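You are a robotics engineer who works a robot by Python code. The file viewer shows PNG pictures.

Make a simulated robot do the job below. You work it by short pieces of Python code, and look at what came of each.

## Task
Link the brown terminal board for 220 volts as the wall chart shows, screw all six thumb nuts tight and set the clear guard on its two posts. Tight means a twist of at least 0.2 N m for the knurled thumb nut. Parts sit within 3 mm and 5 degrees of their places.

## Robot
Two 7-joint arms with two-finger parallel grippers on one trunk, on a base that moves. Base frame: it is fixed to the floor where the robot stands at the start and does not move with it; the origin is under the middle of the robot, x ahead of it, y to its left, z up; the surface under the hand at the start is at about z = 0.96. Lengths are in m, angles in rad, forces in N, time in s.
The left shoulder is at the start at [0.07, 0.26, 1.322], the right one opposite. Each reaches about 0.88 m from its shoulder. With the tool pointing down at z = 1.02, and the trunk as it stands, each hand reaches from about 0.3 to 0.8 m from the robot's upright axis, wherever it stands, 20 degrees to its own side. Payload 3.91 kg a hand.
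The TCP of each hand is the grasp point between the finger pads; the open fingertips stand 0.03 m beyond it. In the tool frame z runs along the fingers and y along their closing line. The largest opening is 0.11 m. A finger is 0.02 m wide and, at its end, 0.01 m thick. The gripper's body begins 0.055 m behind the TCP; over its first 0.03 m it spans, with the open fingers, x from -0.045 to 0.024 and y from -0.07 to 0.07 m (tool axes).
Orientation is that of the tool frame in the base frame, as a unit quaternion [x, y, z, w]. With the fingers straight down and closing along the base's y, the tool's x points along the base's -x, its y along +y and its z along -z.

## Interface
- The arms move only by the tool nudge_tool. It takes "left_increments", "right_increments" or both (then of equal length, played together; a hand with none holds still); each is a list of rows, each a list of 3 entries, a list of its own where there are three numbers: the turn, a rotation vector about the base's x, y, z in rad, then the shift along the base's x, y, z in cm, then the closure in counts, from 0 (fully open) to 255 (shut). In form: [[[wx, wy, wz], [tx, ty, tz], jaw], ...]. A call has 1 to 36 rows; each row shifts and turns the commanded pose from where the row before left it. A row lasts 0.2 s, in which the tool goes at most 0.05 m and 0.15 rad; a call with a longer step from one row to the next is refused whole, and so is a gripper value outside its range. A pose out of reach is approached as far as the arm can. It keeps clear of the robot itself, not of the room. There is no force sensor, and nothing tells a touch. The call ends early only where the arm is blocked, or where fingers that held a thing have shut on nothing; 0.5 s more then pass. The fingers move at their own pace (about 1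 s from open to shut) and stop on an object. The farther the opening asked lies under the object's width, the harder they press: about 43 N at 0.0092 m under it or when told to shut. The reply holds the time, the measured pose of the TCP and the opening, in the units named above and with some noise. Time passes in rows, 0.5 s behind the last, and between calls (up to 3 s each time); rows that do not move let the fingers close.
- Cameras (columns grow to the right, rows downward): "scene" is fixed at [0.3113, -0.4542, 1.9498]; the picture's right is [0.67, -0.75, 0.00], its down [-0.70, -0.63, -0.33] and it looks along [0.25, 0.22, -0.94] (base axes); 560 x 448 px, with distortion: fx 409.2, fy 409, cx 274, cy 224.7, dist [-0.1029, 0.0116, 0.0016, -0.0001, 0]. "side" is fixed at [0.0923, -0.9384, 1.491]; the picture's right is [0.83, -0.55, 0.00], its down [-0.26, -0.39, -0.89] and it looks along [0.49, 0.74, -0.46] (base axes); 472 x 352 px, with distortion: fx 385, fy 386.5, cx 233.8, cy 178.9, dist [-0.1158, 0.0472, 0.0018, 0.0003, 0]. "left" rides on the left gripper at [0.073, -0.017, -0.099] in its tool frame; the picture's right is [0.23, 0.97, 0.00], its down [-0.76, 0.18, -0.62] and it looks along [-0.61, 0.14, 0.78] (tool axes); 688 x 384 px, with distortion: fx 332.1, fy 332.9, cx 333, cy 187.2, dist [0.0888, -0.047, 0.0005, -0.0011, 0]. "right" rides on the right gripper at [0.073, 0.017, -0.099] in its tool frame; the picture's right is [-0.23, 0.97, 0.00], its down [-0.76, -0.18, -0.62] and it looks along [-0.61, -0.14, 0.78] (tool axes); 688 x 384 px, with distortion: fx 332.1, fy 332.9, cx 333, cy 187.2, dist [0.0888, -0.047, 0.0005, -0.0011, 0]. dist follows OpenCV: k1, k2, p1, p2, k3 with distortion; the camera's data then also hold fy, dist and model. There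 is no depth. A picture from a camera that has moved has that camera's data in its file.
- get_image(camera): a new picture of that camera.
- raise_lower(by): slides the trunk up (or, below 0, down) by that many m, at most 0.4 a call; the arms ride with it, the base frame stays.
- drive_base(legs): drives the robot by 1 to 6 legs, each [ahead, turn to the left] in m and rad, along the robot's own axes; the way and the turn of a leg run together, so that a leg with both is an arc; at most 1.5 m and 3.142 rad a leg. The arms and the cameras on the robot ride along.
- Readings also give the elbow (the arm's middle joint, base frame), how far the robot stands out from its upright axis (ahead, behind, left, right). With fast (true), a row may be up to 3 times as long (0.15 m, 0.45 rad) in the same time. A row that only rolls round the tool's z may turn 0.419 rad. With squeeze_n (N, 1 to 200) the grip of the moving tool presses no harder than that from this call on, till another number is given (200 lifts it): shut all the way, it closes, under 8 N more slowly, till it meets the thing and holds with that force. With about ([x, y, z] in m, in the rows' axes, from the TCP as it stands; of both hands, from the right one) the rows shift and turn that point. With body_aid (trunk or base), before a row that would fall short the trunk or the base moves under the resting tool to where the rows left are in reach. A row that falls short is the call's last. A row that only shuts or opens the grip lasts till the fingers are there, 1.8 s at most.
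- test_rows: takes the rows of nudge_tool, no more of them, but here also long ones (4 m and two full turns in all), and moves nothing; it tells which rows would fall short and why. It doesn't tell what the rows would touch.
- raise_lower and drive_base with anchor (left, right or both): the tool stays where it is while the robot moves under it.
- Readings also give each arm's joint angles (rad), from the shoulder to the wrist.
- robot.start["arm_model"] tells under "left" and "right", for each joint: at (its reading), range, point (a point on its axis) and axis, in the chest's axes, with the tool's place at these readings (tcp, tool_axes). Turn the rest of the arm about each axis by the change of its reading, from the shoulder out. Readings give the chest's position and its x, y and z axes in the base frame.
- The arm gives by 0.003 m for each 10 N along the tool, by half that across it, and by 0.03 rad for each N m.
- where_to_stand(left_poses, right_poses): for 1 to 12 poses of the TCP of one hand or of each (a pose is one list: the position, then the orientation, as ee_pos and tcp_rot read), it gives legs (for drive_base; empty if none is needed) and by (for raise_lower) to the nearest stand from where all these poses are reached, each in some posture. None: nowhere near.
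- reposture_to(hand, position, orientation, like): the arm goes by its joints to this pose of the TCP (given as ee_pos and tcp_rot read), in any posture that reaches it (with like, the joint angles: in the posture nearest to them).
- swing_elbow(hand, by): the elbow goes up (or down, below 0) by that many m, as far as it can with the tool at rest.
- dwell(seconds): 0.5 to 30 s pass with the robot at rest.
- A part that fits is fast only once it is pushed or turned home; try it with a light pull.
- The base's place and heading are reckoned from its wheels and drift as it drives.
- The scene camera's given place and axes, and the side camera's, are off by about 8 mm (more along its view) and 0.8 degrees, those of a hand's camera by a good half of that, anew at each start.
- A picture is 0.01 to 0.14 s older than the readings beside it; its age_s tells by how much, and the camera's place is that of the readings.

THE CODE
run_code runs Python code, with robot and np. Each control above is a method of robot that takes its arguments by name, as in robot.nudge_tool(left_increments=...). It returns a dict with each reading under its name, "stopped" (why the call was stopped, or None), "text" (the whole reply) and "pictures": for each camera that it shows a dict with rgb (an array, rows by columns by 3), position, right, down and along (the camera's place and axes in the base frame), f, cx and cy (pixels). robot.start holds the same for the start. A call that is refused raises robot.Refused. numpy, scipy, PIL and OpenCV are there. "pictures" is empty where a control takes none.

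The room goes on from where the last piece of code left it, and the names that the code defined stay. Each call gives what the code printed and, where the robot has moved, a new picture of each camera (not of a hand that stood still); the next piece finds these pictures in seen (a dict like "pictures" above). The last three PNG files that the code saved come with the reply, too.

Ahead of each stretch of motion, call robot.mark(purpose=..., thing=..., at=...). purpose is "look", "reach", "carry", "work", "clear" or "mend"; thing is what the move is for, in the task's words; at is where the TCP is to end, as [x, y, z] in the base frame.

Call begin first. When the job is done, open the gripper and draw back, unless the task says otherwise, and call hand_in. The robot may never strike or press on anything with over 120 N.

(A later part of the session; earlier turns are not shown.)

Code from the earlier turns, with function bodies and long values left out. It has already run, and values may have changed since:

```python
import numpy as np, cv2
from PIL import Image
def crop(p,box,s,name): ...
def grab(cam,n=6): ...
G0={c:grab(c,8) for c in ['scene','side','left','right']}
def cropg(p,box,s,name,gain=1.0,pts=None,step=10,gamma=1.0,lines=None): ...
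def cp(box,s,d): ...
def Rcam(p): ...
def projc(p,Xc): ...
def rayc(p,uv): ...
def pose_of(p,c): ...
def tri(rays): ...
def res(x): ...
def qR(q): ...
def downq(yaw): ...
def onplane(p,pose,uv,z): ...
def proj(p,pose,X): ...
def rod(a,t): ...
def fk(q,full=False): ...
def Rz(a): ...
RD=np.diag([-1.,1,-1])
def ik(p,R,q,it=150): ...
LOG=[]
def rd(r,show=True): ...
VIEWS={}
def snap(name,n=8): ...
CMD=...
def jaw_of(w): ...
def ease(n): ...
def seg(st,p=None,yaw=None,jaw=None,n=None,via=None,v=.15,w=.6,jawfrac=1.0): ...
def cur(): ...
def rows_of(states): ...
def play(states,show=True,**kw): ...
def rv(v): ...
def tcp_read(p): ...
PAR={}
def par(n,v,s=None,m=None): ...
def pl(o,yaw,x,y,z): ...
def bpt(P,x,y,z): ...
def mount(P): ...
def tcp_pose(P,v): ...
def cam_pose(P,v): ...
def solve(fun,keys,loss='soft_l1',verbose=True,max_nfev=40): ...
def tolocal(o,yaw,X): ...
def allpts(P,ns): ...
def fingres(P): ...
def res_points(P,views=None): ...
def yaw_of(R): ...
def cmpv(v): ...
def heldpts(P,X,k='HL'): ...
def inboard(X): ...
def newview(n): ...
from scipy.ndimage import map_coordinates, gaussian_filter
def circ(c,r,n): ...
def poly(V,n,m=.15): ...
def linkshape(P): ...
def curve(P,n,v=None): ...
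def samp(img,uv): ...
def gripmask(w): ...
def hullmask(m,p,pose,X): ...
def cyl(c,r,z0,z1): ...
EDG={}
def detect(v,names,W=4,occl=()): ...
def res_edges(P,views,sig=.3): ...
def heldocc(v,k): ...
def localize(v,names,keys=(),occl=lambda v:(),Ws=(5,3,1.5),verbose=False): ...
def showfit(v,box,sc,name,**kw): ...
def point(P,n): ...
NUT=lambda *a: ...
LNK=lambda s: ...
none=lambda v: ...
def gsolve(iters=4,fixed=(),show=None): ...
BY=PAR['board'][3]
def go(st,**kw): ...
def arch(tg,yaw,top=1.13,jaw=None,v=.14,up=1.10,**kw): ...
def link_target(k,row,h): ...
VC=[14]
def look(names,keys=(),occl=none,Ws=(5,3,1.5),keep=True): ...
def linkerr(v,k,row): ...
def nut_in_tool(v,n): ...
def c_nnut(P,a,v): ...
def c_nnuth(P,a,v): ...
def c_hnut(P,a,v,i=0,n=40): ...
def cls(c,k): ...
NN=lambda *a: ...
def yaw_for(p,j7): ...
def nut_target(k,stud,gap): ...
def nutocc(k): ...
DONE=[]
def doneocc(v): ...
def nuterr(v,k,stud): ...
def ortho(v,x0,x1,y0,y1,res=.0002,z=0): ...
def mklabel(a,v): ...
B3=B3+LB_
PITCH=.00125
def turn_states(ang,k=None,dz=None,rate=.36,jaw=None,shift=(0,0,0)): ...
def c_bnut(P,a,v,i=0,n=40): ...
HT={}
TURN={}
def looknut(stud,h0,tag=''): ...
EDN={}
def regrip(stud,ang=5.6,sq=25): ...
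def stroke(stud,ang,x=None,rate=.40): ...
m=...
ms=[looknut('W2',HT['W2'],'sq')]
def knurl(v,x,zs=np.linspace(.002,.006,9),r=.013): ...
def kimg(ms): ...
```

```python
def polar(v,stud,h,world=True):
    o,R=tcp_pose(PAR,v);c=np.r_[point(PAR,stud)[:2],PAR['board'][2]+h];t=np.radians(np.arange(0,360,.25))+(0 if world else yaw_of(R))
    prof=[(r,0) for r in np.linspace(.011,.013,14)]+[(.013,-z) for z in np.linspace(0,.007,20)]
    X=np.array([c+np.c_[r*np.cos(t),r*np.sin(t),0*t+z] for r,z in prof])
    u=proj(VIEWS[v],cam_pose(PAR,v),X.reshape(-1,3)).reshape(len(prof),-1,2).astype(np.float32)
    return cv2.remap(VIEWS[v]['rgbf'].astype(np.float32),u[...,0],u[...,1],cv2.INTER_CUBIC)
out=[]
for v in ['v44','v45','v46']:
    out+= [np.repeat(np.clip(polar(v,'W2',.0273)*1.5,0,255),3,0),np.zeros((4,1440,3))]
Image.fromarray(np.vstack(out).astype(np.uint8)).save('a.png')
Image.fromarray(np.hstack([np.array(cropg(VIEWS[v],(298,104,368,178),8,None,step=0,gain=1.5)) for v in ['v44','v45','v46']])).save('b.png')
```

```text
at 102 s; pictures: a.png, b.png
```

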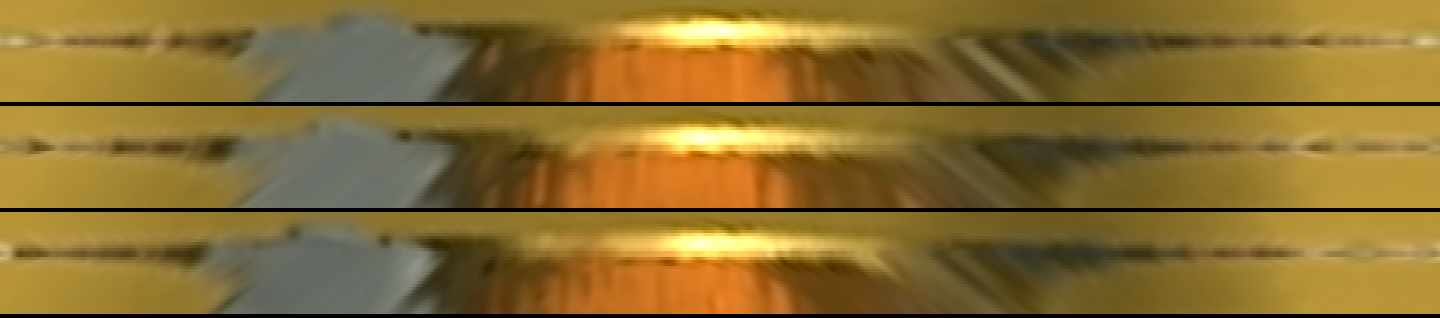

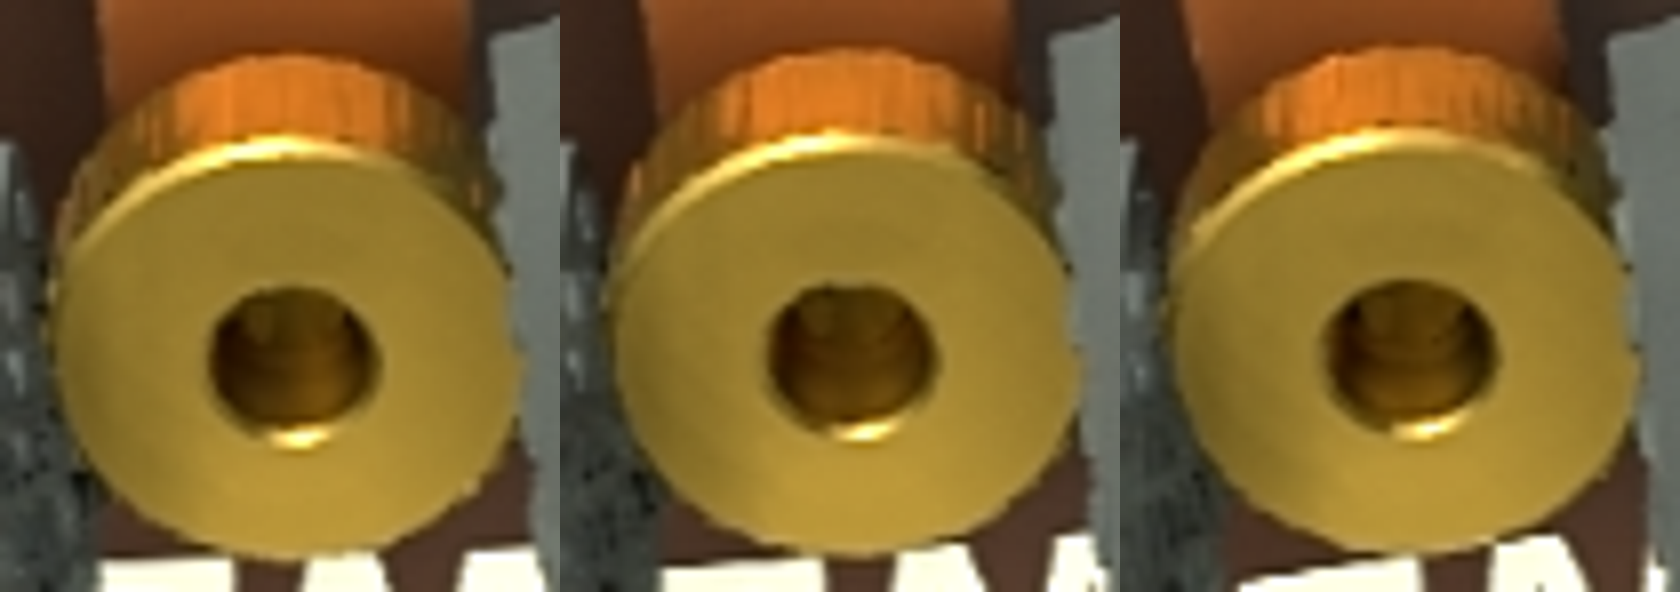

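```python
BIAS=np.array([-.0002,0,.0005])
m=regrip('W2',1.0,sq=200)
for a in [.012,.012,.012,.012]:
    m=stroke('W2',a,None)
```

```text
v47 grip turn 28.14 h 27.20 inTool [-0.5  0.  19.9] err [-0.5 -0.5 -0.7] lag 0.1 lean [ 1. -7.] w 0.0245 q135,7 1.477 -1.861 -1.241 1.89 n 216 med 0.18
v48 turn turn 28.15 h 27.19 inTool [-0.5  0.  19.9] err [-0.5 -0.5 -0.7] lag 10.2 lean [ 0. -7.] w 0.0245 q135,7 1.477 -1.861 -1.243 1.894 n 217 med 0.17
v49 turn turn 28.16 h 27.20 inTool [-0.5  0.  19.9] err [-0.5 -0.5 -0.7] lag 10.1 lean [ 2. -2.] w 0.0245 q135,7 1.477 -1.859 -1.248 1.909 n 221 med 0.19
v50 turn turn 28.18 h 27.17 inTool [-0.6  0.  19.9] err [-0.6 -0.5 -0.7] lag 12.0 lean [ 2. -1.] w 0.0245 q135,7 1.477 -1.859 -1.25 1.922 n 223 med 0.20
v51 turn turn 28.19 h 27.15 inTool [-0.7 -0.  19.9] err [-0.6 -0.5 -0.7] lag 14.0 lean [ 2. -1.] w 0.0245 q135,7 1.475 -1.857 -1.25 1.93 n 223 med 0.18
at 106 s; pictures: scene, right, side
```

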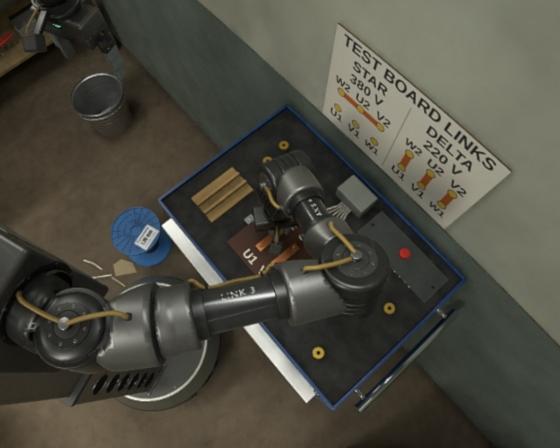

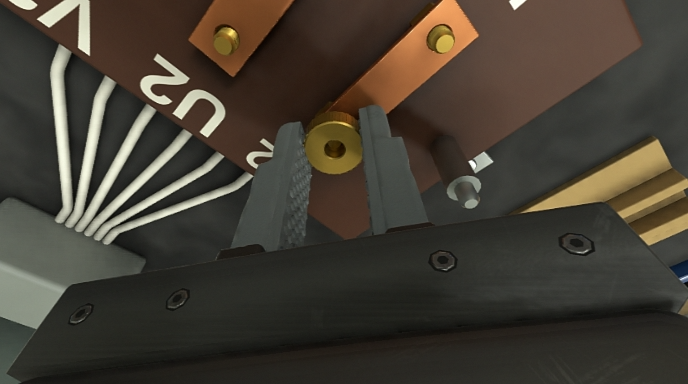

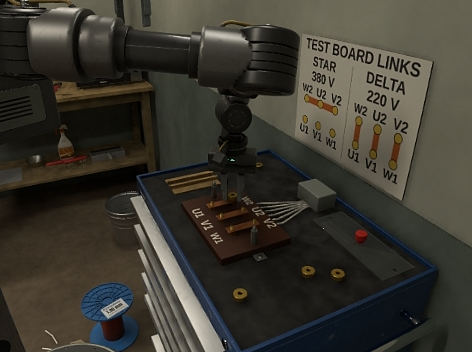

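```python
for a,rate in [(.024,.012),(.036,.012),(.1,.02),(.4,.08)]:
    m=stroke('W2',a,None,rate=rate)
```

```text
v52 turn turn 28.21 h 27.16 inTool [-0.9  0.  19.9] err [-0.7 -0.7 -0.7] lag 10.8 lean [ 3. -1.] w 0.0245 q135,7 1.473 -1.855 -1.251 1.957 n 227 med 0.19
v53 turn turn 28.25 h 27.16 inTool [-0.9 -0.  19.9] err [-0.8 -0.7 -0.7] lag 18.8 lean [ 3. -2.] w 0.0245 q135,7 1.471 -1.852 -1.251 1.984 n 227 med 0.20
v54 turn turn 28.35 h 27.25 inTool [-0.7 -0.  19.8] err [-0.7 -0.5 -0.7] lag 13.2 lean [ 2. -2.] w 0.0244 q135,7 1.464 -1.84 -1.258 2.087 n 239 med 0.21
v55 turn turn 28.75 h 27.21 inTool [-1.2  0.  20. ] err [-1.3 -0.4 -0.4] lag 1.9 lean [-0. -4.] w 0.0243 q135,7 1.436 -1.798 -1.281 2.496 n 287 med 0.21
at 110 s; pictures: scene, right, side
```

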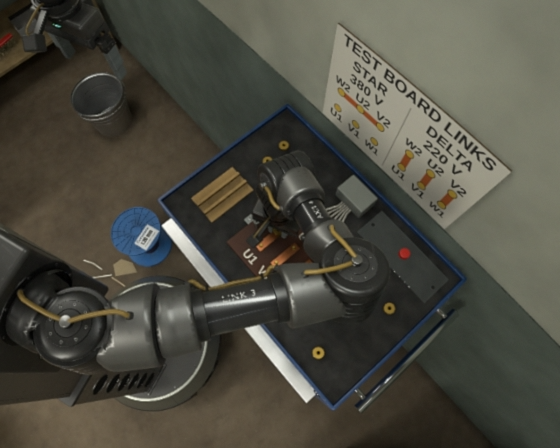

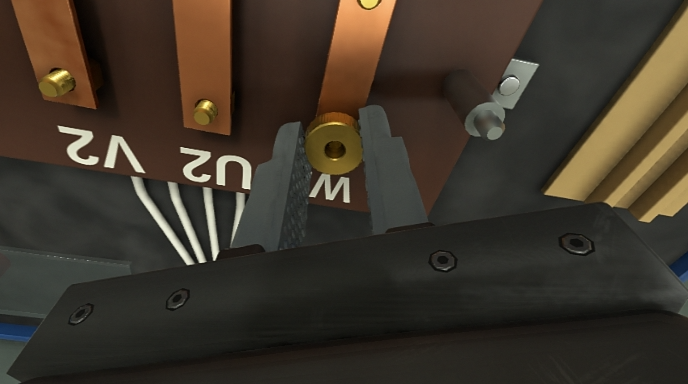

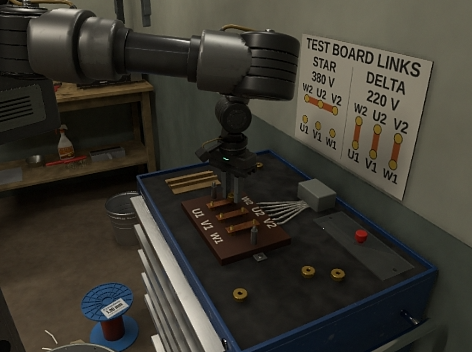

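```python
def release(thing):
    robot.mark(purpose='clear',thing=thing,at=CMD['p'].tolist())
    return play([(CMD['p'],CMD['yaw'],jaw_of(.038))],show=False)
def find_nut(v,n):
    """centre of the dark bore nearest to the expected place, on the nut's top plane"""
    p=VIEWS[v];pose=cam_pose(PAR,v);g=np.arange(-.04,.0401,.0004);X,Y=np.meshgrid(g,g);c=point(PAR,n)
    u=proj(p,pose,np.c_[X.ravel(),Y.ravel(),0*X.ravel()]+c).reshape(len(g),len(g),2).astype(np.float32)
    im=cv2.remap(p['rgbf'].astype(np.float32),u[...,0],u[...,1],cv2.INTER_LINEAR);b=cls(im,'nut').astype(np.float32)
    k=np.arange(-40,41)*.0004;rr=np.hypot(*np.meshgrid(k,k));T=((rr>.0046)&(rr<.0128))*1.-(rr<.004)*2.-((rr>.0135)&(rr<.016))*.5
    s=cv2.filter2D(b,-1,T.astype(np.float32))/(T>0).sum();j,i=np.unravel_index(s.argmax(),s.shape)
    print('nut found at offset mm',round(g[i]*1e3,1),round(g[j]*1e3,1),'score %.2f'%s.max());return c[:2]+[g[i],g[j]],s.max()
def to_nut(i,yawdeg,thing,top=1.11,others=()):
    g=point(PAR,'N%d'%i)+[-.0002,0,.0205]
    robot.mark(purpose='reach',thing=thing,at=g.tolist())
    st=arch([g[0],g[1],1.014],np.radians(yawdeg),top=top,up=1.10,jaw=jaw_of(.040),v=.12)
    clear(st);r=go(st);assert not r['stopped']
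    VC[0]+=1;v='v%d'%VC[0];newview(v);xy,sc=find_nut(v,'N%d'%i);j=10+i;par('N%d'%j,xy)
    for W in(3,1.5):
        detect(v,NN(j),W);solve(lambda P:res_edges(P,[v]),['N%d'%j],loss='cauchy',verbose=False)
    showfit(v,(200,40,480,220),3,'a.png');EDG.pop(v)
    return v,nut_in_tool(v,'N%d'%j),sc
def clear(st,below=.036,rad=.034):
    P=np.array([CMD['p']]+[s[0] for s in st]);P=np.vstack([np.linspace(a,b,6) for a,b in zip(P,P[1:])]);w=1
    for n in('PL','PR'):
        c=point(PAR,n);w=min(w,np.maximum(np.linalg.norm(P[:,:2]-c[:2],axis=1)-rad-.007,P[:,2]-below-c[2]).min())
    print('rows',len(st),'post clearance mm %.0f'%(w*1e3));assert w>.008
release('first thumb nut');DONE.append('W2')
m=looknut('W2',HT['W2'],'free')
v,x,sc=to_nut(2,170,'second thumb nut')
```

```text
v56 free turn 28.75 h 27.23 inTool [-0.5  1.4 20.4] err [-0.3 -1.6  0. ] lag 0.1 lean [ 0. -3.] w 0.038 q135,7 1.438 -1.798 -1.281 2.492 n 299 med 0.21
rows 25 post clearance mm 14
t 116.6 stop None pos [0.68, -0.086, 1.0148] yaw 170.02 lean [0.0042 0.0016] w 0.038 
   q [1.609, 0.344, -2.194, 1.239, -0.998, 0.225, -0.195] chest [0.0301, 0.003, 1.4007]
   cmd [ 0.6804 -0.0859  1.014 ] 170.00 162.27272727272728  err mm [-0.4 -0.1  0.8]
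nut found at offset mm -0.0 -0.0 score 0.99
nut in tool mm [ 0.03  0.2  41.63]
at 117 s; pictures: scene, right, side, a.png
```

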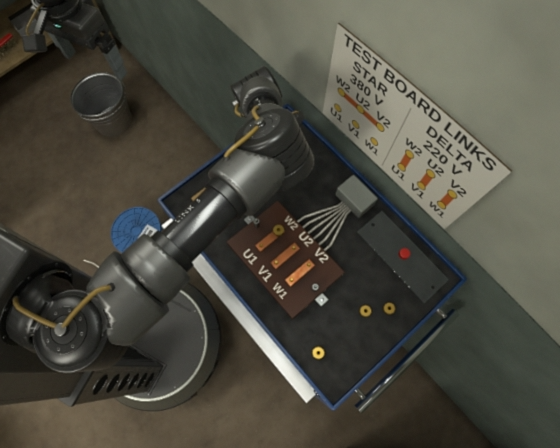

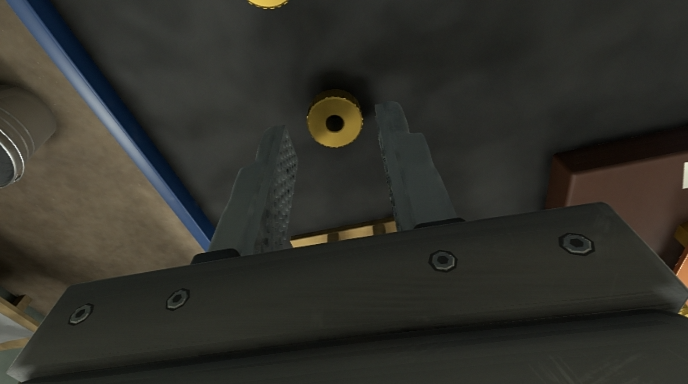

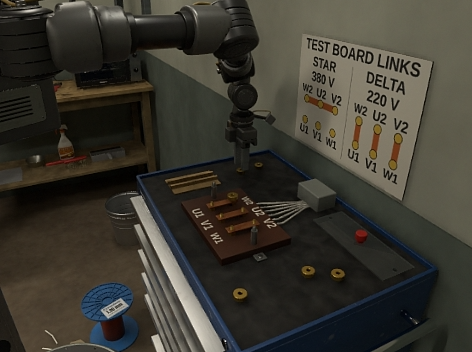

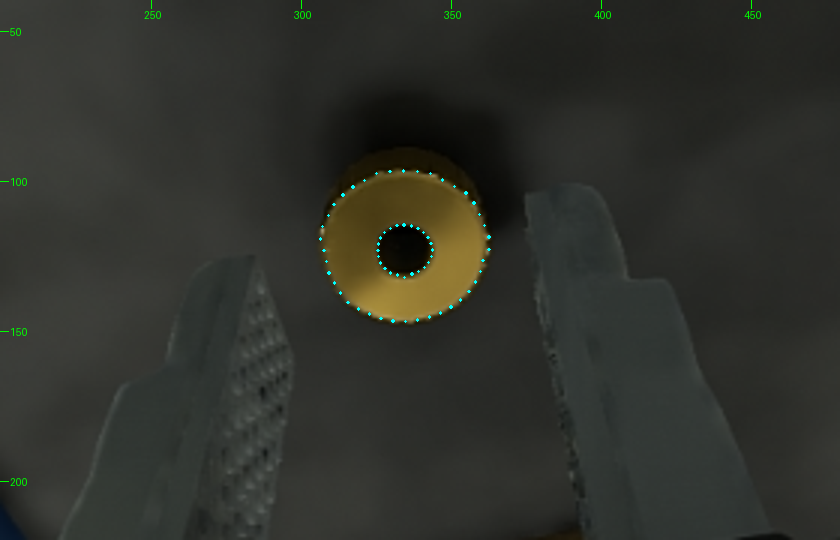

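```python
def pick_nut(i,x):
    tg=CMD['p']+(Rz(CMD['yaw'])@RD@x)*[.6,.6,0];tg[2]=PAR['zn'][0]+.0205
    r=play(seg(cur(),tg,via=[tg+[0,0,.014]],n=4));assert not r['stopped']
    VC[0]+=1;v0='v%d'%VC[0];p0=newview(v0)
    assert abs(p0['tcp'][0][2]-tg[2])<.002,'blocked'
    r=play([(CMD['p'],CMD['yaw'],255)],squeeze_n=25);assert .0235<r['right_width']<.0265
    VC[0]+=1;v='v%d'%VC[0];p=newview(v);k='H%d'%i
    z=(p['tcp'][0][2]+p0['tcp'][0][2]+tg[2]+.0003)/3-PAR['zn'][0];par(k,[0,0,z],[1,1,.00005])
    for W in(5,2.5,1.3):
        detect(v,['hnut:'+k,'hnuth:'+k],W);solve(lambda P:res_edges(P,[v],.3*W),[k],loss='cauchy',verbose=False)
    showfit(v,(260,80,420,200),4,'a.png');EDG.pop(v);print(k,PAR[k]*1e3);return k
def lookheld(k,stud):
    v=look(B3+['hnut:'+k,'hnuth:'+k],[k],nutocc(k));return v,nuterr(v,k,stud)
def carry_nut(k,stud,thing,top=1.12):
    tg,yaw=nut_target(k,stud,.008);tg+=[.0003,0,0]
    robot.mark(purpose='carry',thing=thing+', onto stud '+stud,at=(tg-[0,0,.0105]).tolist())
    st=arch(tg,yaw,top=top,up=1.11,v=.11);clear(st);r=go(st);assert not r['stopped']
    v,e=lookheld(k,stud);showfit(v,(0,0,688,260),2,'b.png');return v,e
k=pick_nut(2,x)
v,e=carry_nut(k,'U1','second thumb nut')
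```

```text
t 117.6 stop None pos [0.6808, -0.0874, 0.9927] yaw 169.90 lean [0.0042 0.0016] w 0.038 
   q [1.564, 0.333, -2.201, 1.199, -0.972, 0.215, -0.211] chest [0.0302, 0.0029, 1.4008]
   cmd [ 0.6804 -0.0861  0.9932] 170.00 162.27272727272728  err mm [ 0.4 -1.3 -0.5]
t 118.7 stop None pos [0.6797, -0.089, 0.9916] yaw 170.02 lean [-0.0003 -0.004 ] w 0.0249 
   q [1.566, 0.342, -2.197, 1.211, -0.967, 0.204, -0.208] chest [0.0301, 0.0028, 1.4008]
   cmd [ 0.6804 -0.0861  0.9932] 170.00 255  err mm [-0.7 -2.9 -1.6]
H2 [-0.6113 -0.1291 20.2485]
rows 27 post clearance mm 14
t 124.6 stop None pos [0.4876, -0.2382, 1.0411] yaw -26.82 lean [0.0029 0.0034] w 0.0249 
   q [1.669, 0.927, -2.142, 2.197, -1.131, -0.23, -2.791] chest [0.0299, 0.0032, 1.4037]
   cmd [ 0.4885 -0.2368  1.0415] 333.31 255  err mm [-0.9 -1.4 -0.4]
v60 n 302 med 0.12941195835817357 {'c_v60': [0.04, -0.4, 0.63, 0.59, -0.39, 0.36], 'H2': [-0.56, -0.27, 20.25]}
v60 r1 [-0.9 -1.4 -0.4] r2 [-0.8 -0.1 -1.2] fit [-0.3 -1.1 -0.5] dyaw mrad -1.5 lean [1.5 3.5]
nut bottom - stud tip mm [-0.72 -1.34  7.52]
at 125 s; pictures: scene, right, side, a.png, b.png
```

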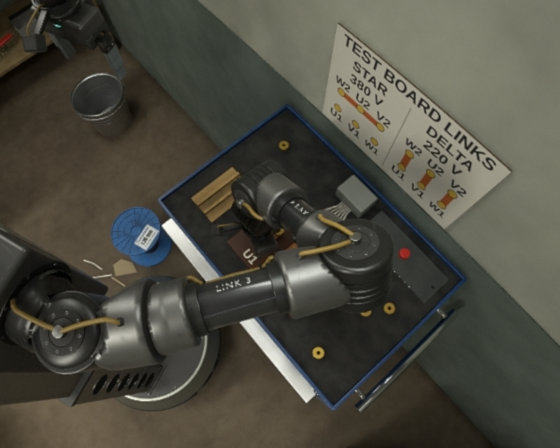

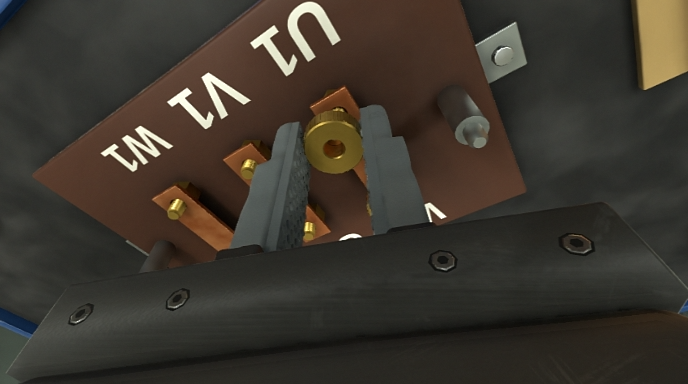

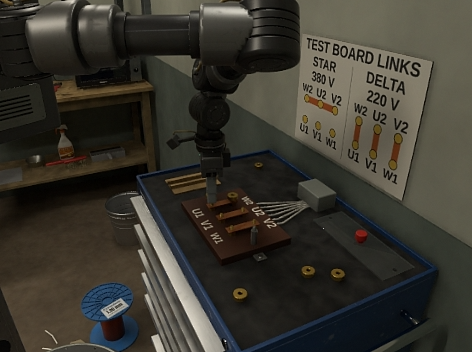

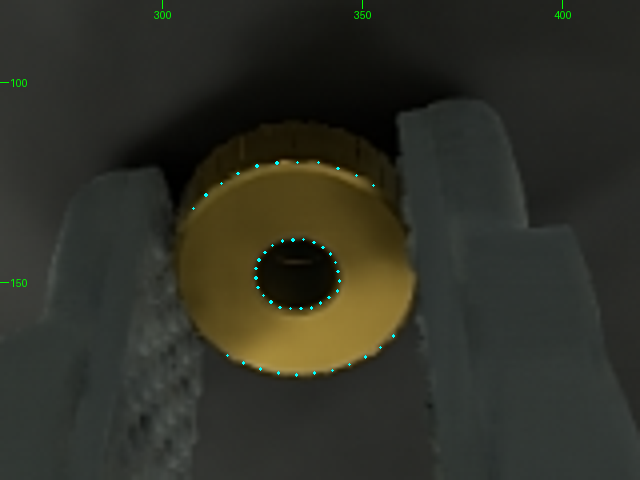

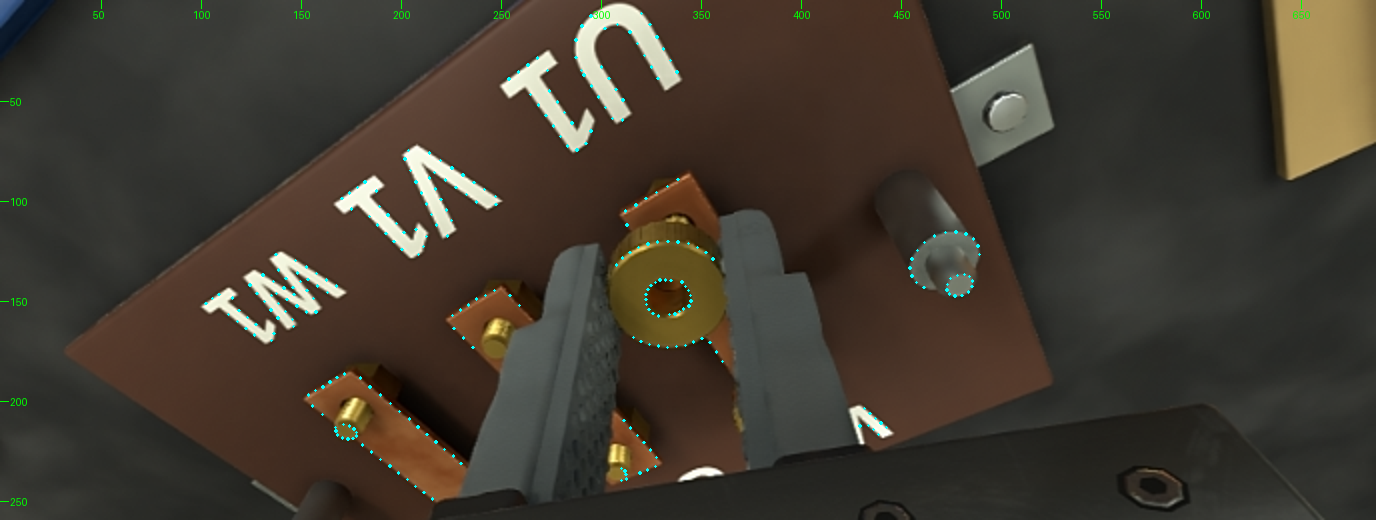

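```python
def seat_nut(k,stud,e):
    for z in(.003,.0018):
        if np.hypot(*e[:2])<.0005 and e[2]<.009 or (np.hypot(*e[:2])<.0008 and e[2]<.0045): break
        r=play(seg(cur(),CMD['p']+[-.55*e[0],-.55*e[1],min(0,z-e[2])],n=2),show=False);v,e=lookheld(k,stud)
    assert np.hypot(*e[:2])<.0011
    tg=CMD['p']+[-.5*e[0],-.5*e[1],-.0042-e[2]]
    r=play(seg(cur(),tg,via=[tg+[0,0,.005]],n=3));v,e=lookheld(k,stud)
    showfit(v,(180,40,480,220),3,'a.png');return v,e
v,e=seat_nut(k,'U1',e)
```

```text
v61 n 301 med 0.12137026624936867 {'c_v61': [-0.37, -1.18, 0.73, 0.49, 0.73, -0.09], 'H2': [-0.55, -0.22, 20.25]}
v61 r1 [-0.7 -0.7  0.6] r2 [-0.9 -1.6 -1. ] fit [-0.3 -0.4 -0.3] dyaw mrad -2.6 lean [2.4 3.3]
nut bottom - stud tip mm [-0.35  0.18  3.16]
t 126.1 stop None pos [0.4882, -0.237, 1.0309] yaw -26.82 lean [-0.003   0.0048] w 0.025 
   q [1.639, 0.916, -2.143, 2.178, -1.115, -0.255, -2.8] chest [0.0293, 0.0032, 1.4028]
   cmd [ 0.489  -0.2362  1.0297] 333.31 255  err mm [-0.8 -0.8  1.2]
v62 n 292 med 0.1261364641711131 {'c_v62': [-0.58, -0.05, -0.57, 0.4, -0.41, -0.17], 'H2': [-0.85, -0.2, 20.26]}
v62 r1 [-0.8 -0.8  1.2] r2 [-0.3  0.3  0.2] fit [-0.2 -0.7  0.5] dyaw mrad -3.2 lean [-2.6  5.2]
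nut bottom - stud tip mm [ 0.35 -0.35 -3.35]
at 126 s; pictures: scene, right, side, a.png
```

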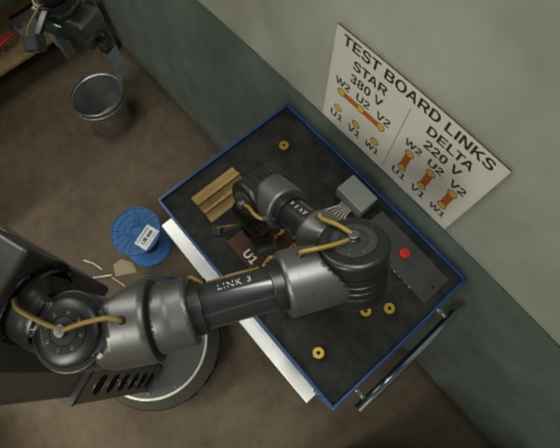

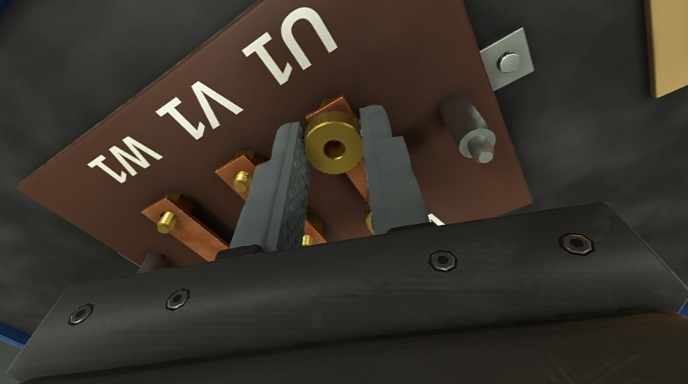

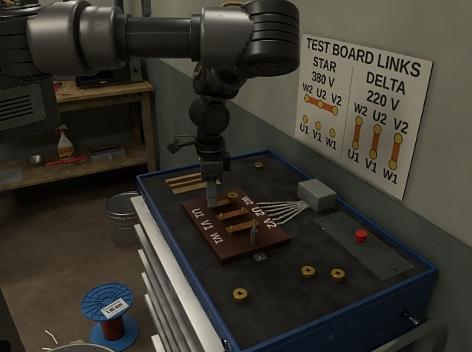

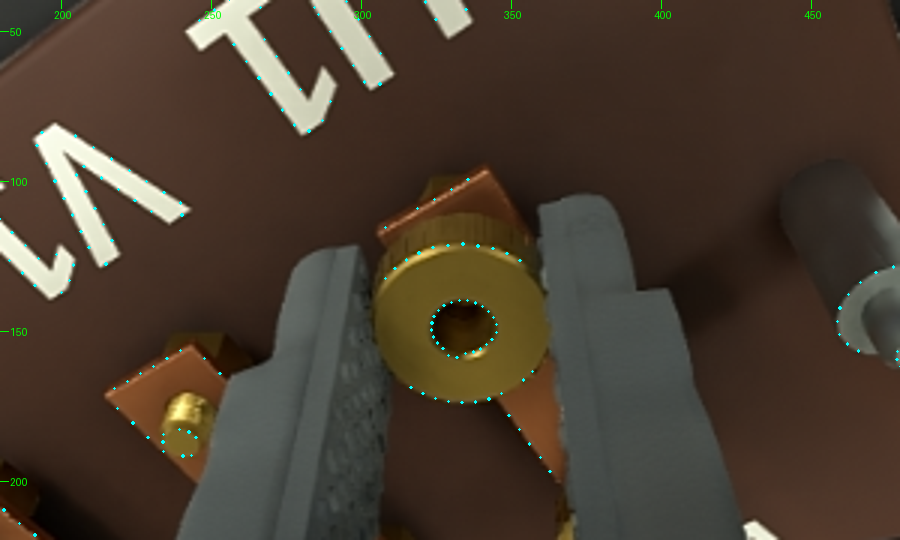

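```python
def first_stroke(stud):
    TURN[stud]=0;m0=looknut(stud,.0327,'tip')
    pre=max(0,.0018-m0['err'][2])
    st=turn_states(-5.6,m0['x'],rate=.32);n=len(st)
    st=[(s[0]+[0,0,-pre+.0011*max(0,(i+1)/n*2-1)],s[1],s[2]) for i,s in enumerate(st)]
    r=go(st,show=False);TURN[stud]=5.6;assert not r['stopped']
    m=looknut(stud,.0316,'turn');print('sank mm',(m0['h']-m['h'])*1e3)
    cropg(VIEWS[m['v']],(180,40,480,220),3,'a.png',pts=np.vstack([e[1] for e in EDN[m['v']].values()]),step=50);return m
robot.mark(purpose='work',thing='screw the second thumb nut tight on U1',at=(CMD['p']-[0,0,.004]).tolist())
m=first_stroke('U1')
```

```text
v63 tip turn 0.00 h 32.39 inTool [-0.5 -0.1 19.6] err [-0.2 -0.7  0.5] lag -3.2 lean [-3.  5.] w 0.025 q135,7 1.639 -2.143 -1.115 -2.8 n 287 med 0.12
v64 turn turn 5.60 h 31.30 inTool [-0.4 -0.  19.4] err [-0.  -0.8  0.6] lag 0.5 lean [1. 1.] w 0.025 q135,7 1.52 -1.965 -1.22 2.777 n 363 med 0.19
sank mm 1.0944339073794205
at 130 s; pictures: scene, right, side, a.png
```

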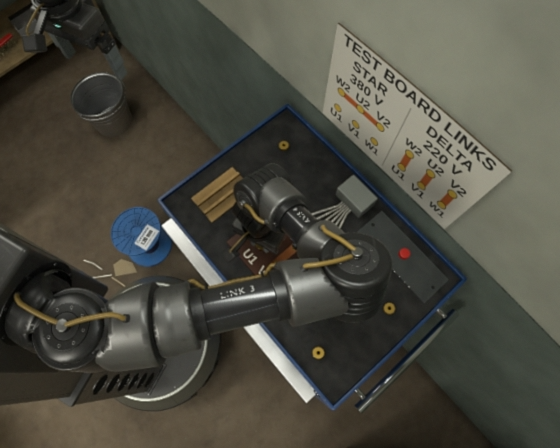

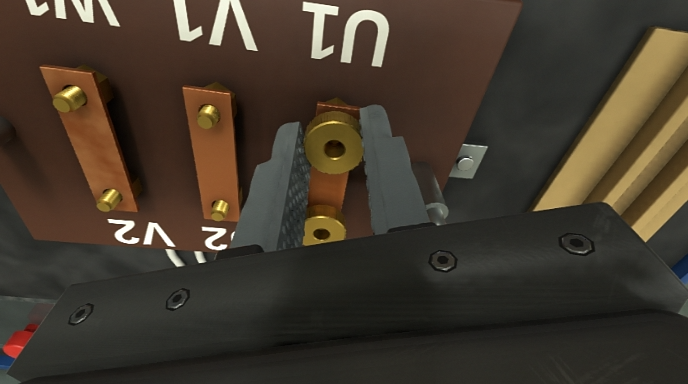

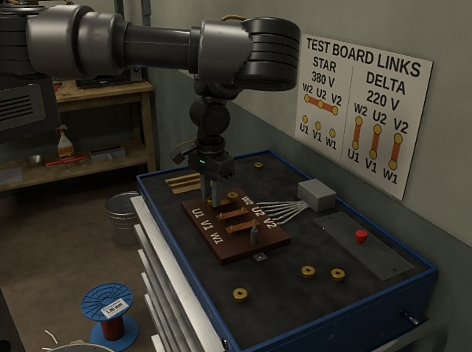

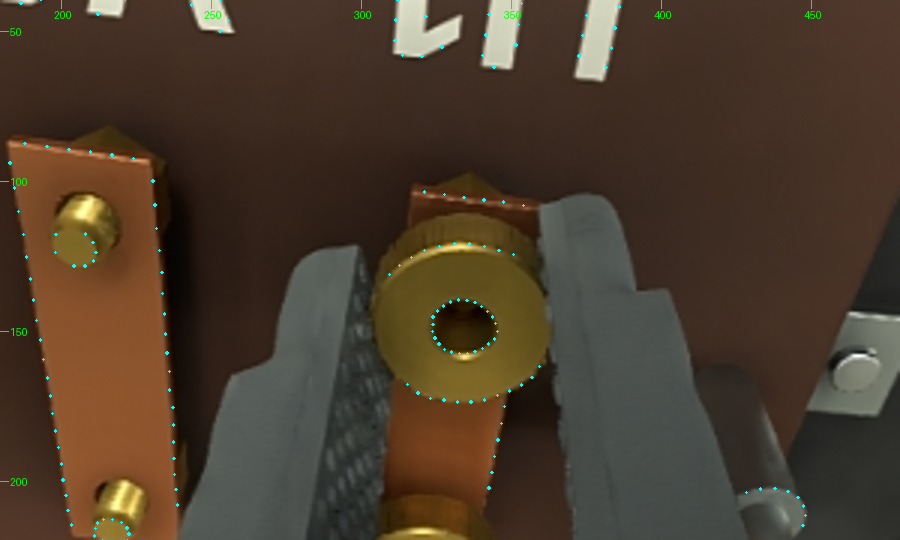

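```python
HSEAT=.02725
def run_down(stud):
    global BIAS
    BIAS=np.array([-.0002,.0001,.0005])
    while (HT[stud]-HSEAT)/PITCH*2*np.pi>4.3:
        h0=HT[stud];m=regrip(stud);assert abs(m['h']-h0)<.0006 and abs(m['x'][0])<.002,'nut moved'
        BIAS+=.3*(m['err']-BIAS)
        m2=stroke(stud,5.6,m['x']);assert m['h']-m2['h']>.0008,'not sinking'
def tighten(stud):
    a=(HT[stud]-HSEAT)/PITCH*2*np.pi
    m=regrip(stud,min(5.6,a+1.5),sq=200)
    m=stroke(stud,a+.3,m['x'],rate=.36);h1=m['h']
    p,y,j=cur();st=[]
    for d in [.12,.15,.13,.1,.06,.03,.015,.012,.012]: y-=d;st.append((p,y,j))
    TURN[stud]+=CMD['yaw']-y;r=go(st,show=False);m=looknut(stud,HT[stud],'tight')
    cropg(VIEWS[m['v']],(180,40,480,220),3,'a.png',pts=np.vstack([e[1] for e in EDN[m['v']].values()]),step=50);return m
run_down('U1');m=tighten('U1')
```

```text
v65 grip turn 5.60 h 31.28 inTool [ 0.6 -0.1 20.3] err [ 0.4 -0.1 -0.2] lag -1.4 lean [-0. -0.] w 0.025 q135,7 1.642 -2.131 -1.124 -2.808 n 287 med 0.12
v66 turn turn 11.20 h 30.09 inTool [ 0.6 -0.  20.3] err [ 0.3 -0.2 -0.3] lag -9.4 lean [-5.  0.] w 0.025 q135,7 1.524 -1.967 -1.22 2.789 n 359 med 0.19
v67 grip turn 11.20 h 30.06 inTool [-0.1 -0.1 20.8] err [-0.1  0.1  0.1] lag -1.5 lean [-1. -1.] w 0.0245 q135,7 1.642 -2.149 -1.105 -2.813 n 284 med 0.13
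v68 turn turn 16.80 h 29.04 inTool [-0.1  0.  20.7] err [-0.2  0.1  0.1] lag -3.6 lean [-4. -0.] w 0.0245 q135,7 1.525 -1.969 -1.218 2.779 n 353 med 0.18
v69 grip turn 16.80 h 28.93 inTool [ 0.3 -0.  20.5] err [ 0.1 -0.  -0.3] lag -0.5 lean [-7.  0.] w 0.0247 q135,7 1.641 -2.152 -1.103 -2.812 n 284 med 0.13
v70 turn turn 22.40 h 27.92 inTool [ 0.3 -0.  20.3] err [ 0.2 -0.  -0.5] lag -4.1 lean [-5.  1.] w 0.0247 q135,7 1.518 -1.965 -1.22 2.78 n 356 med 0.18
v71 grip turn 22.40 h 27.76 inTool [ 0.7 -0.  19.3] err [ 0.2 -0.5 -1.8] lag -4.9 lean [-2.  4.] w 0.0243 q135,7 1.621 -2.128 -1.119 -2.07 n 219 med 0.15
v72 turn turn 26.06 h 27.22 inTool [-0.3 -0.1 19.3] err [ 0.  -1.6 -1.6] lag 0.2 lean [-2. -2.] w 0.0243 q135,7 1.543 -2.011 -1.185 1.571 n 240 med 0.16
v73 tight turn 26.69 h 27.41 inTool [ 0.6 -0.  19.2] err [ 0.5 -0.8 -1.5] lag 18.3 lean [-5. -0.] w 0.0241 q135,7 1.539 -2.004 -1.194 2.19 n 288 med 0.18
at 164 s; pictures: scene, right, side, a.png
```

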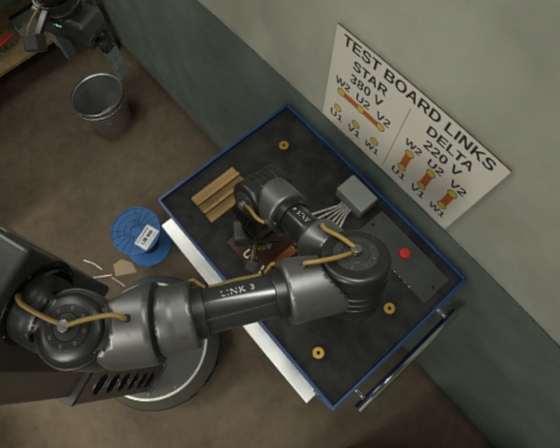

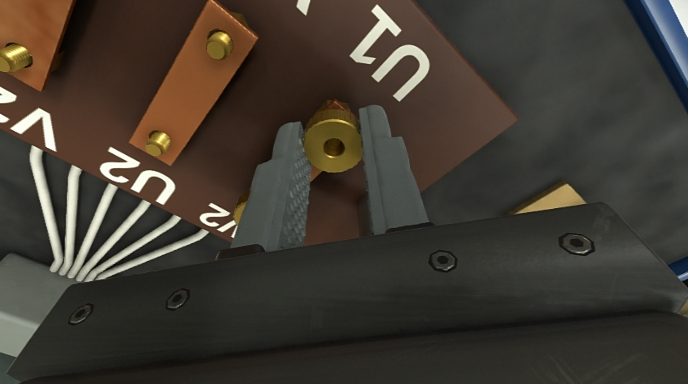

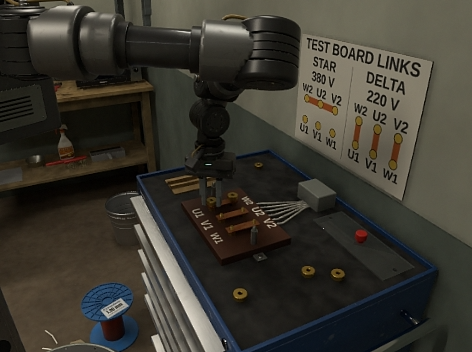

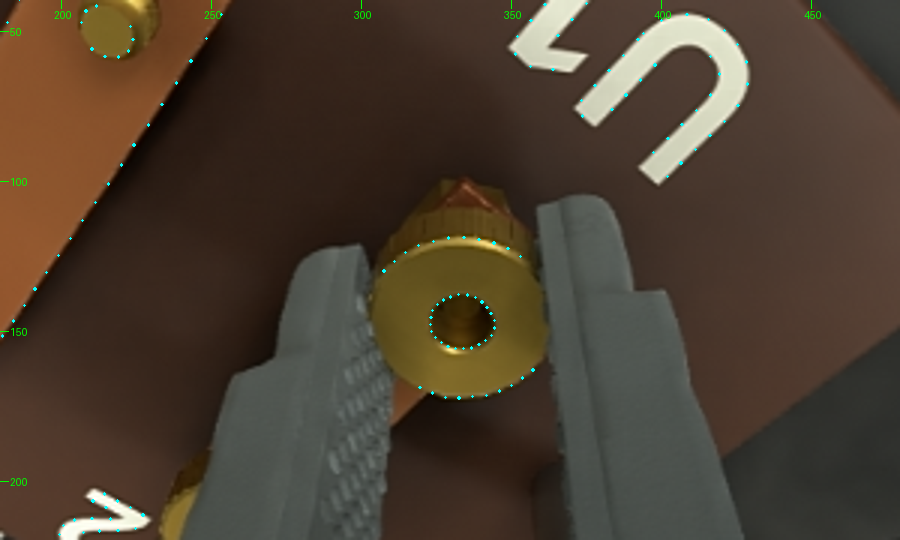

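```python
HANDP=np.array([[.115*.974-s*.035*.228,.115*.228+s*.035*.974,0] for s in(1,-1)]+[[a,b,0] for a in(-.047,.026) for b in(.072,-.072)])
def wallclear(st):
    n=np.array([np.cos(BY),np.sin(BY),0]);d=np.array([.7878,-.5445,0])@n
    return min(d-((s[0]+HANDP@(Rz(s[1])@RD).T)@n).max() for s in st)
def arch2(tg,yaw,top,up=1.10,jaw=None,v=.12,pre=1,post=1):
    y0=CMD['yaw'];ny=int(np.ceil(abs(yaw-y0)/.148))+1
    n=max(len(arch(tg,y0,top=top,up=up,v=v)),ny+pre+post);ny=n-pre-post
    w=np.r_[np.zeros(pre),.5,np.ones(ny-2),.5,np.zeros(post)];s=np.cumsum(w)/w.sum()
    return [(a[0],y0+(yaw-y0)*t,a[2]) for a,t in zip(arch(tg,yaw,top=top,up=up,jaw=jaw,n=n),s)]
g=point(PAR,'N3')
for yd,post in[(245,8),(260,6),(270,5),(280,4),(100,1)]:
    st=arch2([g[0],g[1],1.014],np.radians(yd),1.12,up=1.11,post=post);print(yd,len(st),wallclear(st),wallclear(st[-1:]));clear(st)
print(np.degrees(CMD['yaw']))
st=arch2([g[0],g[1],1.014],np.radians(270),1.12,up=1.11,post=5)
print(robot.test_rows(right_increments=rows_of(st))['text'])
```

```text
245 34 0.014632683210742958 0.014632683210742958
rows 34 post clearance mm 10
260 34 0.027778874566925738 0.03008767502403553
rows 34 post clearance mm 10
270 34 0.025345583768173974 0.025345583768173974
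rows 34 post clearance mm 10
280 34 0.02013112334882372 0.02013112334882372
rows 34 post clearance mm 10
100 17 0.02654227065877557 0.02654227065877557
rows 17 post clearance mm 11
45.17051796600115
every row is in reach
at 164 s; pictures: scene, side
```

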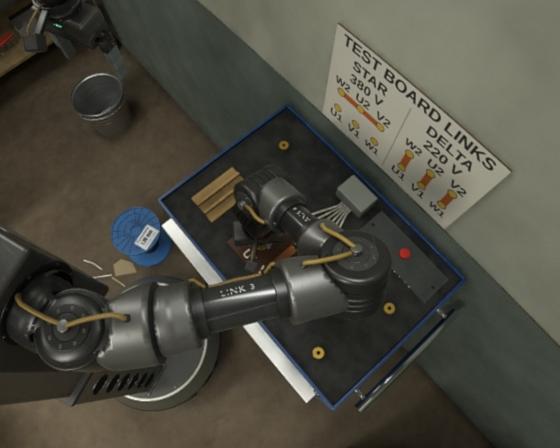

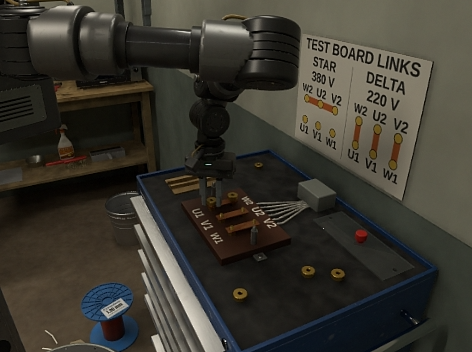

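```python
def to_nut(i,yawdeg,thing,top=1.12,post=1):
    g=point(PAR,'N%d'%i)+[-.0002,0,.0205]
    st=arch2([g[0],g[1],1.014],np.radians(yawdeg),top,up=1.11,post=post)
    clear(st);w=wallclear(st);print('wall',w);assert w>.015
    tx=robot.test_rows(right_increments=rows_of(st+[(g,st[-1][1],st[-1][2])]))['text'];assert tx.startswith('every'),tx
    robot.mark(purpose='reach',thing=thing,at=g.tolist())
    r=play(st);assert not r['stopped']
    return see_nut(i)
def see_nut(i):
    VC[0]+=1;v='v%d'%VC[0];newview(v);xy,sc=find_nut(v,'N%d'%i);j=10+i;par('N%d'%j,xy)
    for W in(3,1.5):
        detect(v,NN(j),W);solve(lambda P:res_edges(P,[v]),['N%d'%j],loss='cauchy',verbose=False)
    showfit(v,(200,40,480,220),2,'a.png');EDG.pop(v)
    return v,nut_in_tool(v,'N%d'%j),sc
release('second thumb nut');DONE.append('U1')
m=looknut('U1',HT['U1'],'free')
v,x,sc=to_nut(3,260,'third thumb nut',post=6)
```

```text
v74 free turn 26.69 h 27.32 inTool [-0.5 -1.4 18.5] err [-1.2 -0.6 -2.3] lag 0.0 lean [-4. -0.] w 0.0382 q135,7 1.536 -2.004 -1.192 2.21 n 297 med 0.17
rows 34 post clearance mm 10
wall 0.027936033189743248
t 171.9 stop None pos [0.7462, -0.0871, 1.0114] yaw -100.39 lean [ 0.0026 -0.0031] w 0.0382 
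   q [1.513, 0.185, -2.222, 0.712, -1.058, 0.443, -2.046] chest [0.0278, 0.004, 1.4016]
   cmd [ 0.7461 -0.0867  1.014 ] 260.00 166.9090909090909  err mm [ 0.1 -0.4 -2.6]
nut found at offset mm -0.4 0.4 score 0.94
nut in tool mm [ 0.11 -0.24 38.74]
at 172 s; pictures: scene, right, side, a.png
```

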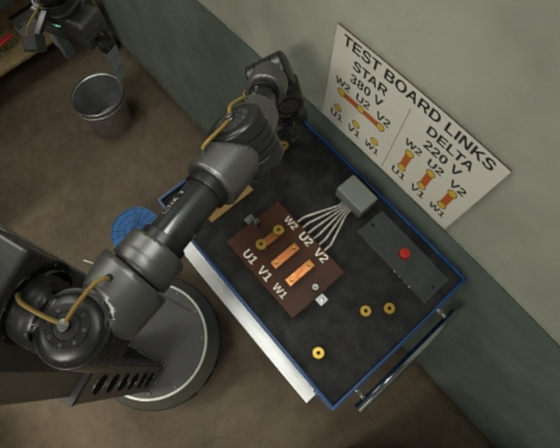

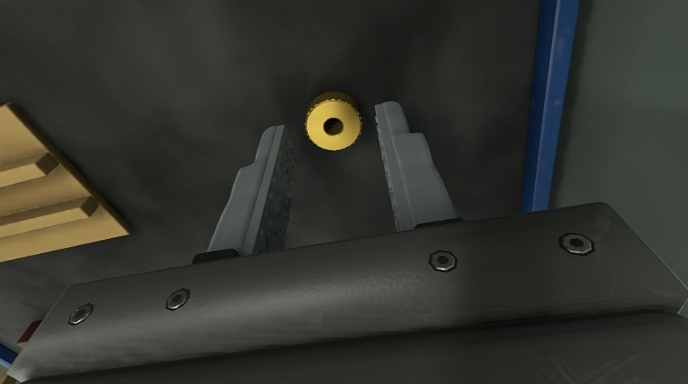

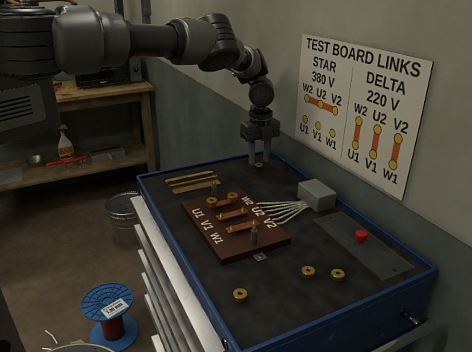

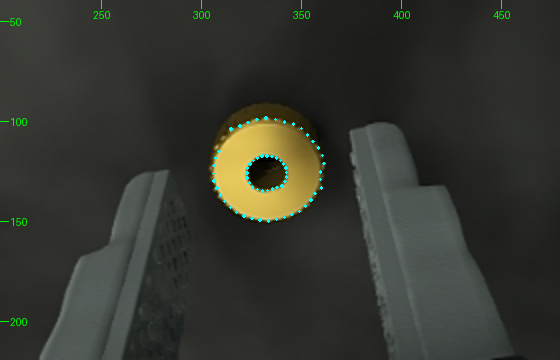

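```python
def rebase(v,g=1.):
    d=(tcp_pose(PAR,v)[0]-CMD['p'])*g;CMD['p']=CMD['p']+d;print('rebased mm',(d*1e3).round(1))
rebase(v)
def pick_nut(i,x):
    tg=CMD['p']+(Rz(CMD['yaw'])@RD@x)*[.6,.6,0];tg[2]=PAR['zn'][0]+.0212
    r=play(seg(cur(),tg,via=[tg+[0,0,.014]],n=4));assert not r['stopped']
    VC[0]+=1;v0='v%d'%VC[0];p0=newview(v0)
    assert p0['tcp'][0][2]-tg[2]<.0025,'blocked'
    r=play([(CMD['p'],CMD['yaw'],255)],squeeze_n=25);assert .0235<r['right_width']<.0265
    VC[0]+=1;v='v%d'%VC[0];p=newview(v);k='H%d'%i
    z=(p['tcp'][0][2]+p0['tcp'][0][2])/2-PAR['zn'][0];par(k,[0,0,z],[1,1,.00005])
    for W in(5,2.5,1.3):
        detect(v,['hnut:'+k,'hnuth:'+k],W);solve(lambda P:res_edges(P,[v],.3*W),[k],loss='cauchy',verbose=False)
    EDG.pop(v);print(k,PAR[k]*1e3);return k
k=pick_nut(3,x)
tg,yaw=nut_target(k,'U2',.008);print(wallclear(arch(tg,yaw,top=1.10,up=1.11,v=.11)))
v,e=carry_nut(k,'U2','third thumb nut',top=1.10)
```

```text
rebased mm [ 0.4 -0.1 -2.6]
t 172.9 stop None pos [0.7459, -0.0878, 0.9959] yaw -100.39 lean [ 0.0026 -0.0031] w 0.0382 
   q [1.48, 0.169, -2.236, 0.672, -1.033, 0.452, -2.049] chest [0.0277, 0.0038, 1.4016]
   cmd [ 0.7464 -0.0867  0.9939] 260.00 166.9090909090909  err mm [-0.5 -1.1  2. ]
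t 174.2 stop None pos [0.7457, -0.0874, 0.9957] yaw -100.39 lean [ 0.0026 -0.0031] w 0.0246 
   q [1.48, 0.169, -2.238, 0.672, -1.033, 0.452, -2.049] chest [0.0278, 0.0039, 1.4016]
   cmd [ 0.7464 -0.0867  0.9939] 260.00 255  err mm [-0.7 -0.7  1.8]
H3 [ 0.1814 -0.2347 23.022 ]
0.029842749268224056
rows 18 post clearance mm 45
t 178.2 stop None pos [0.5366, -0.3012, 1.0443] yaw -45.54 lean [0.0026 0.0011] w 0.0246 
   q [1.735, 1.058, -2.18, 2.004, -1.115, -0.113, -2.773] chest [0.0287, 0.0038, 1.4011]
   cmd [ 0.5373 -0.3004  1.0443] 314.82 255  err mm [-0.7 -0.8 -0. ]
v78 n 310 med 0.1621704097004235 {'c_v78': [0.46, -1.49, 1.24, -0.01, -0.65, 0.47], 'H3': [0.17, -0.17, 23.01]}
v78 r1 [-0.7 -0.8 -0. ] r2 [0.2 0.3 0.1] fit [-0.3 -0.9  0.5] dyaw mrad -3.9 lean [1.  1.7]
nut bottom - stud tip mm [-0.56 -0.94  8.51]
at 178 s; pictures: scene, right, side, b.png
```

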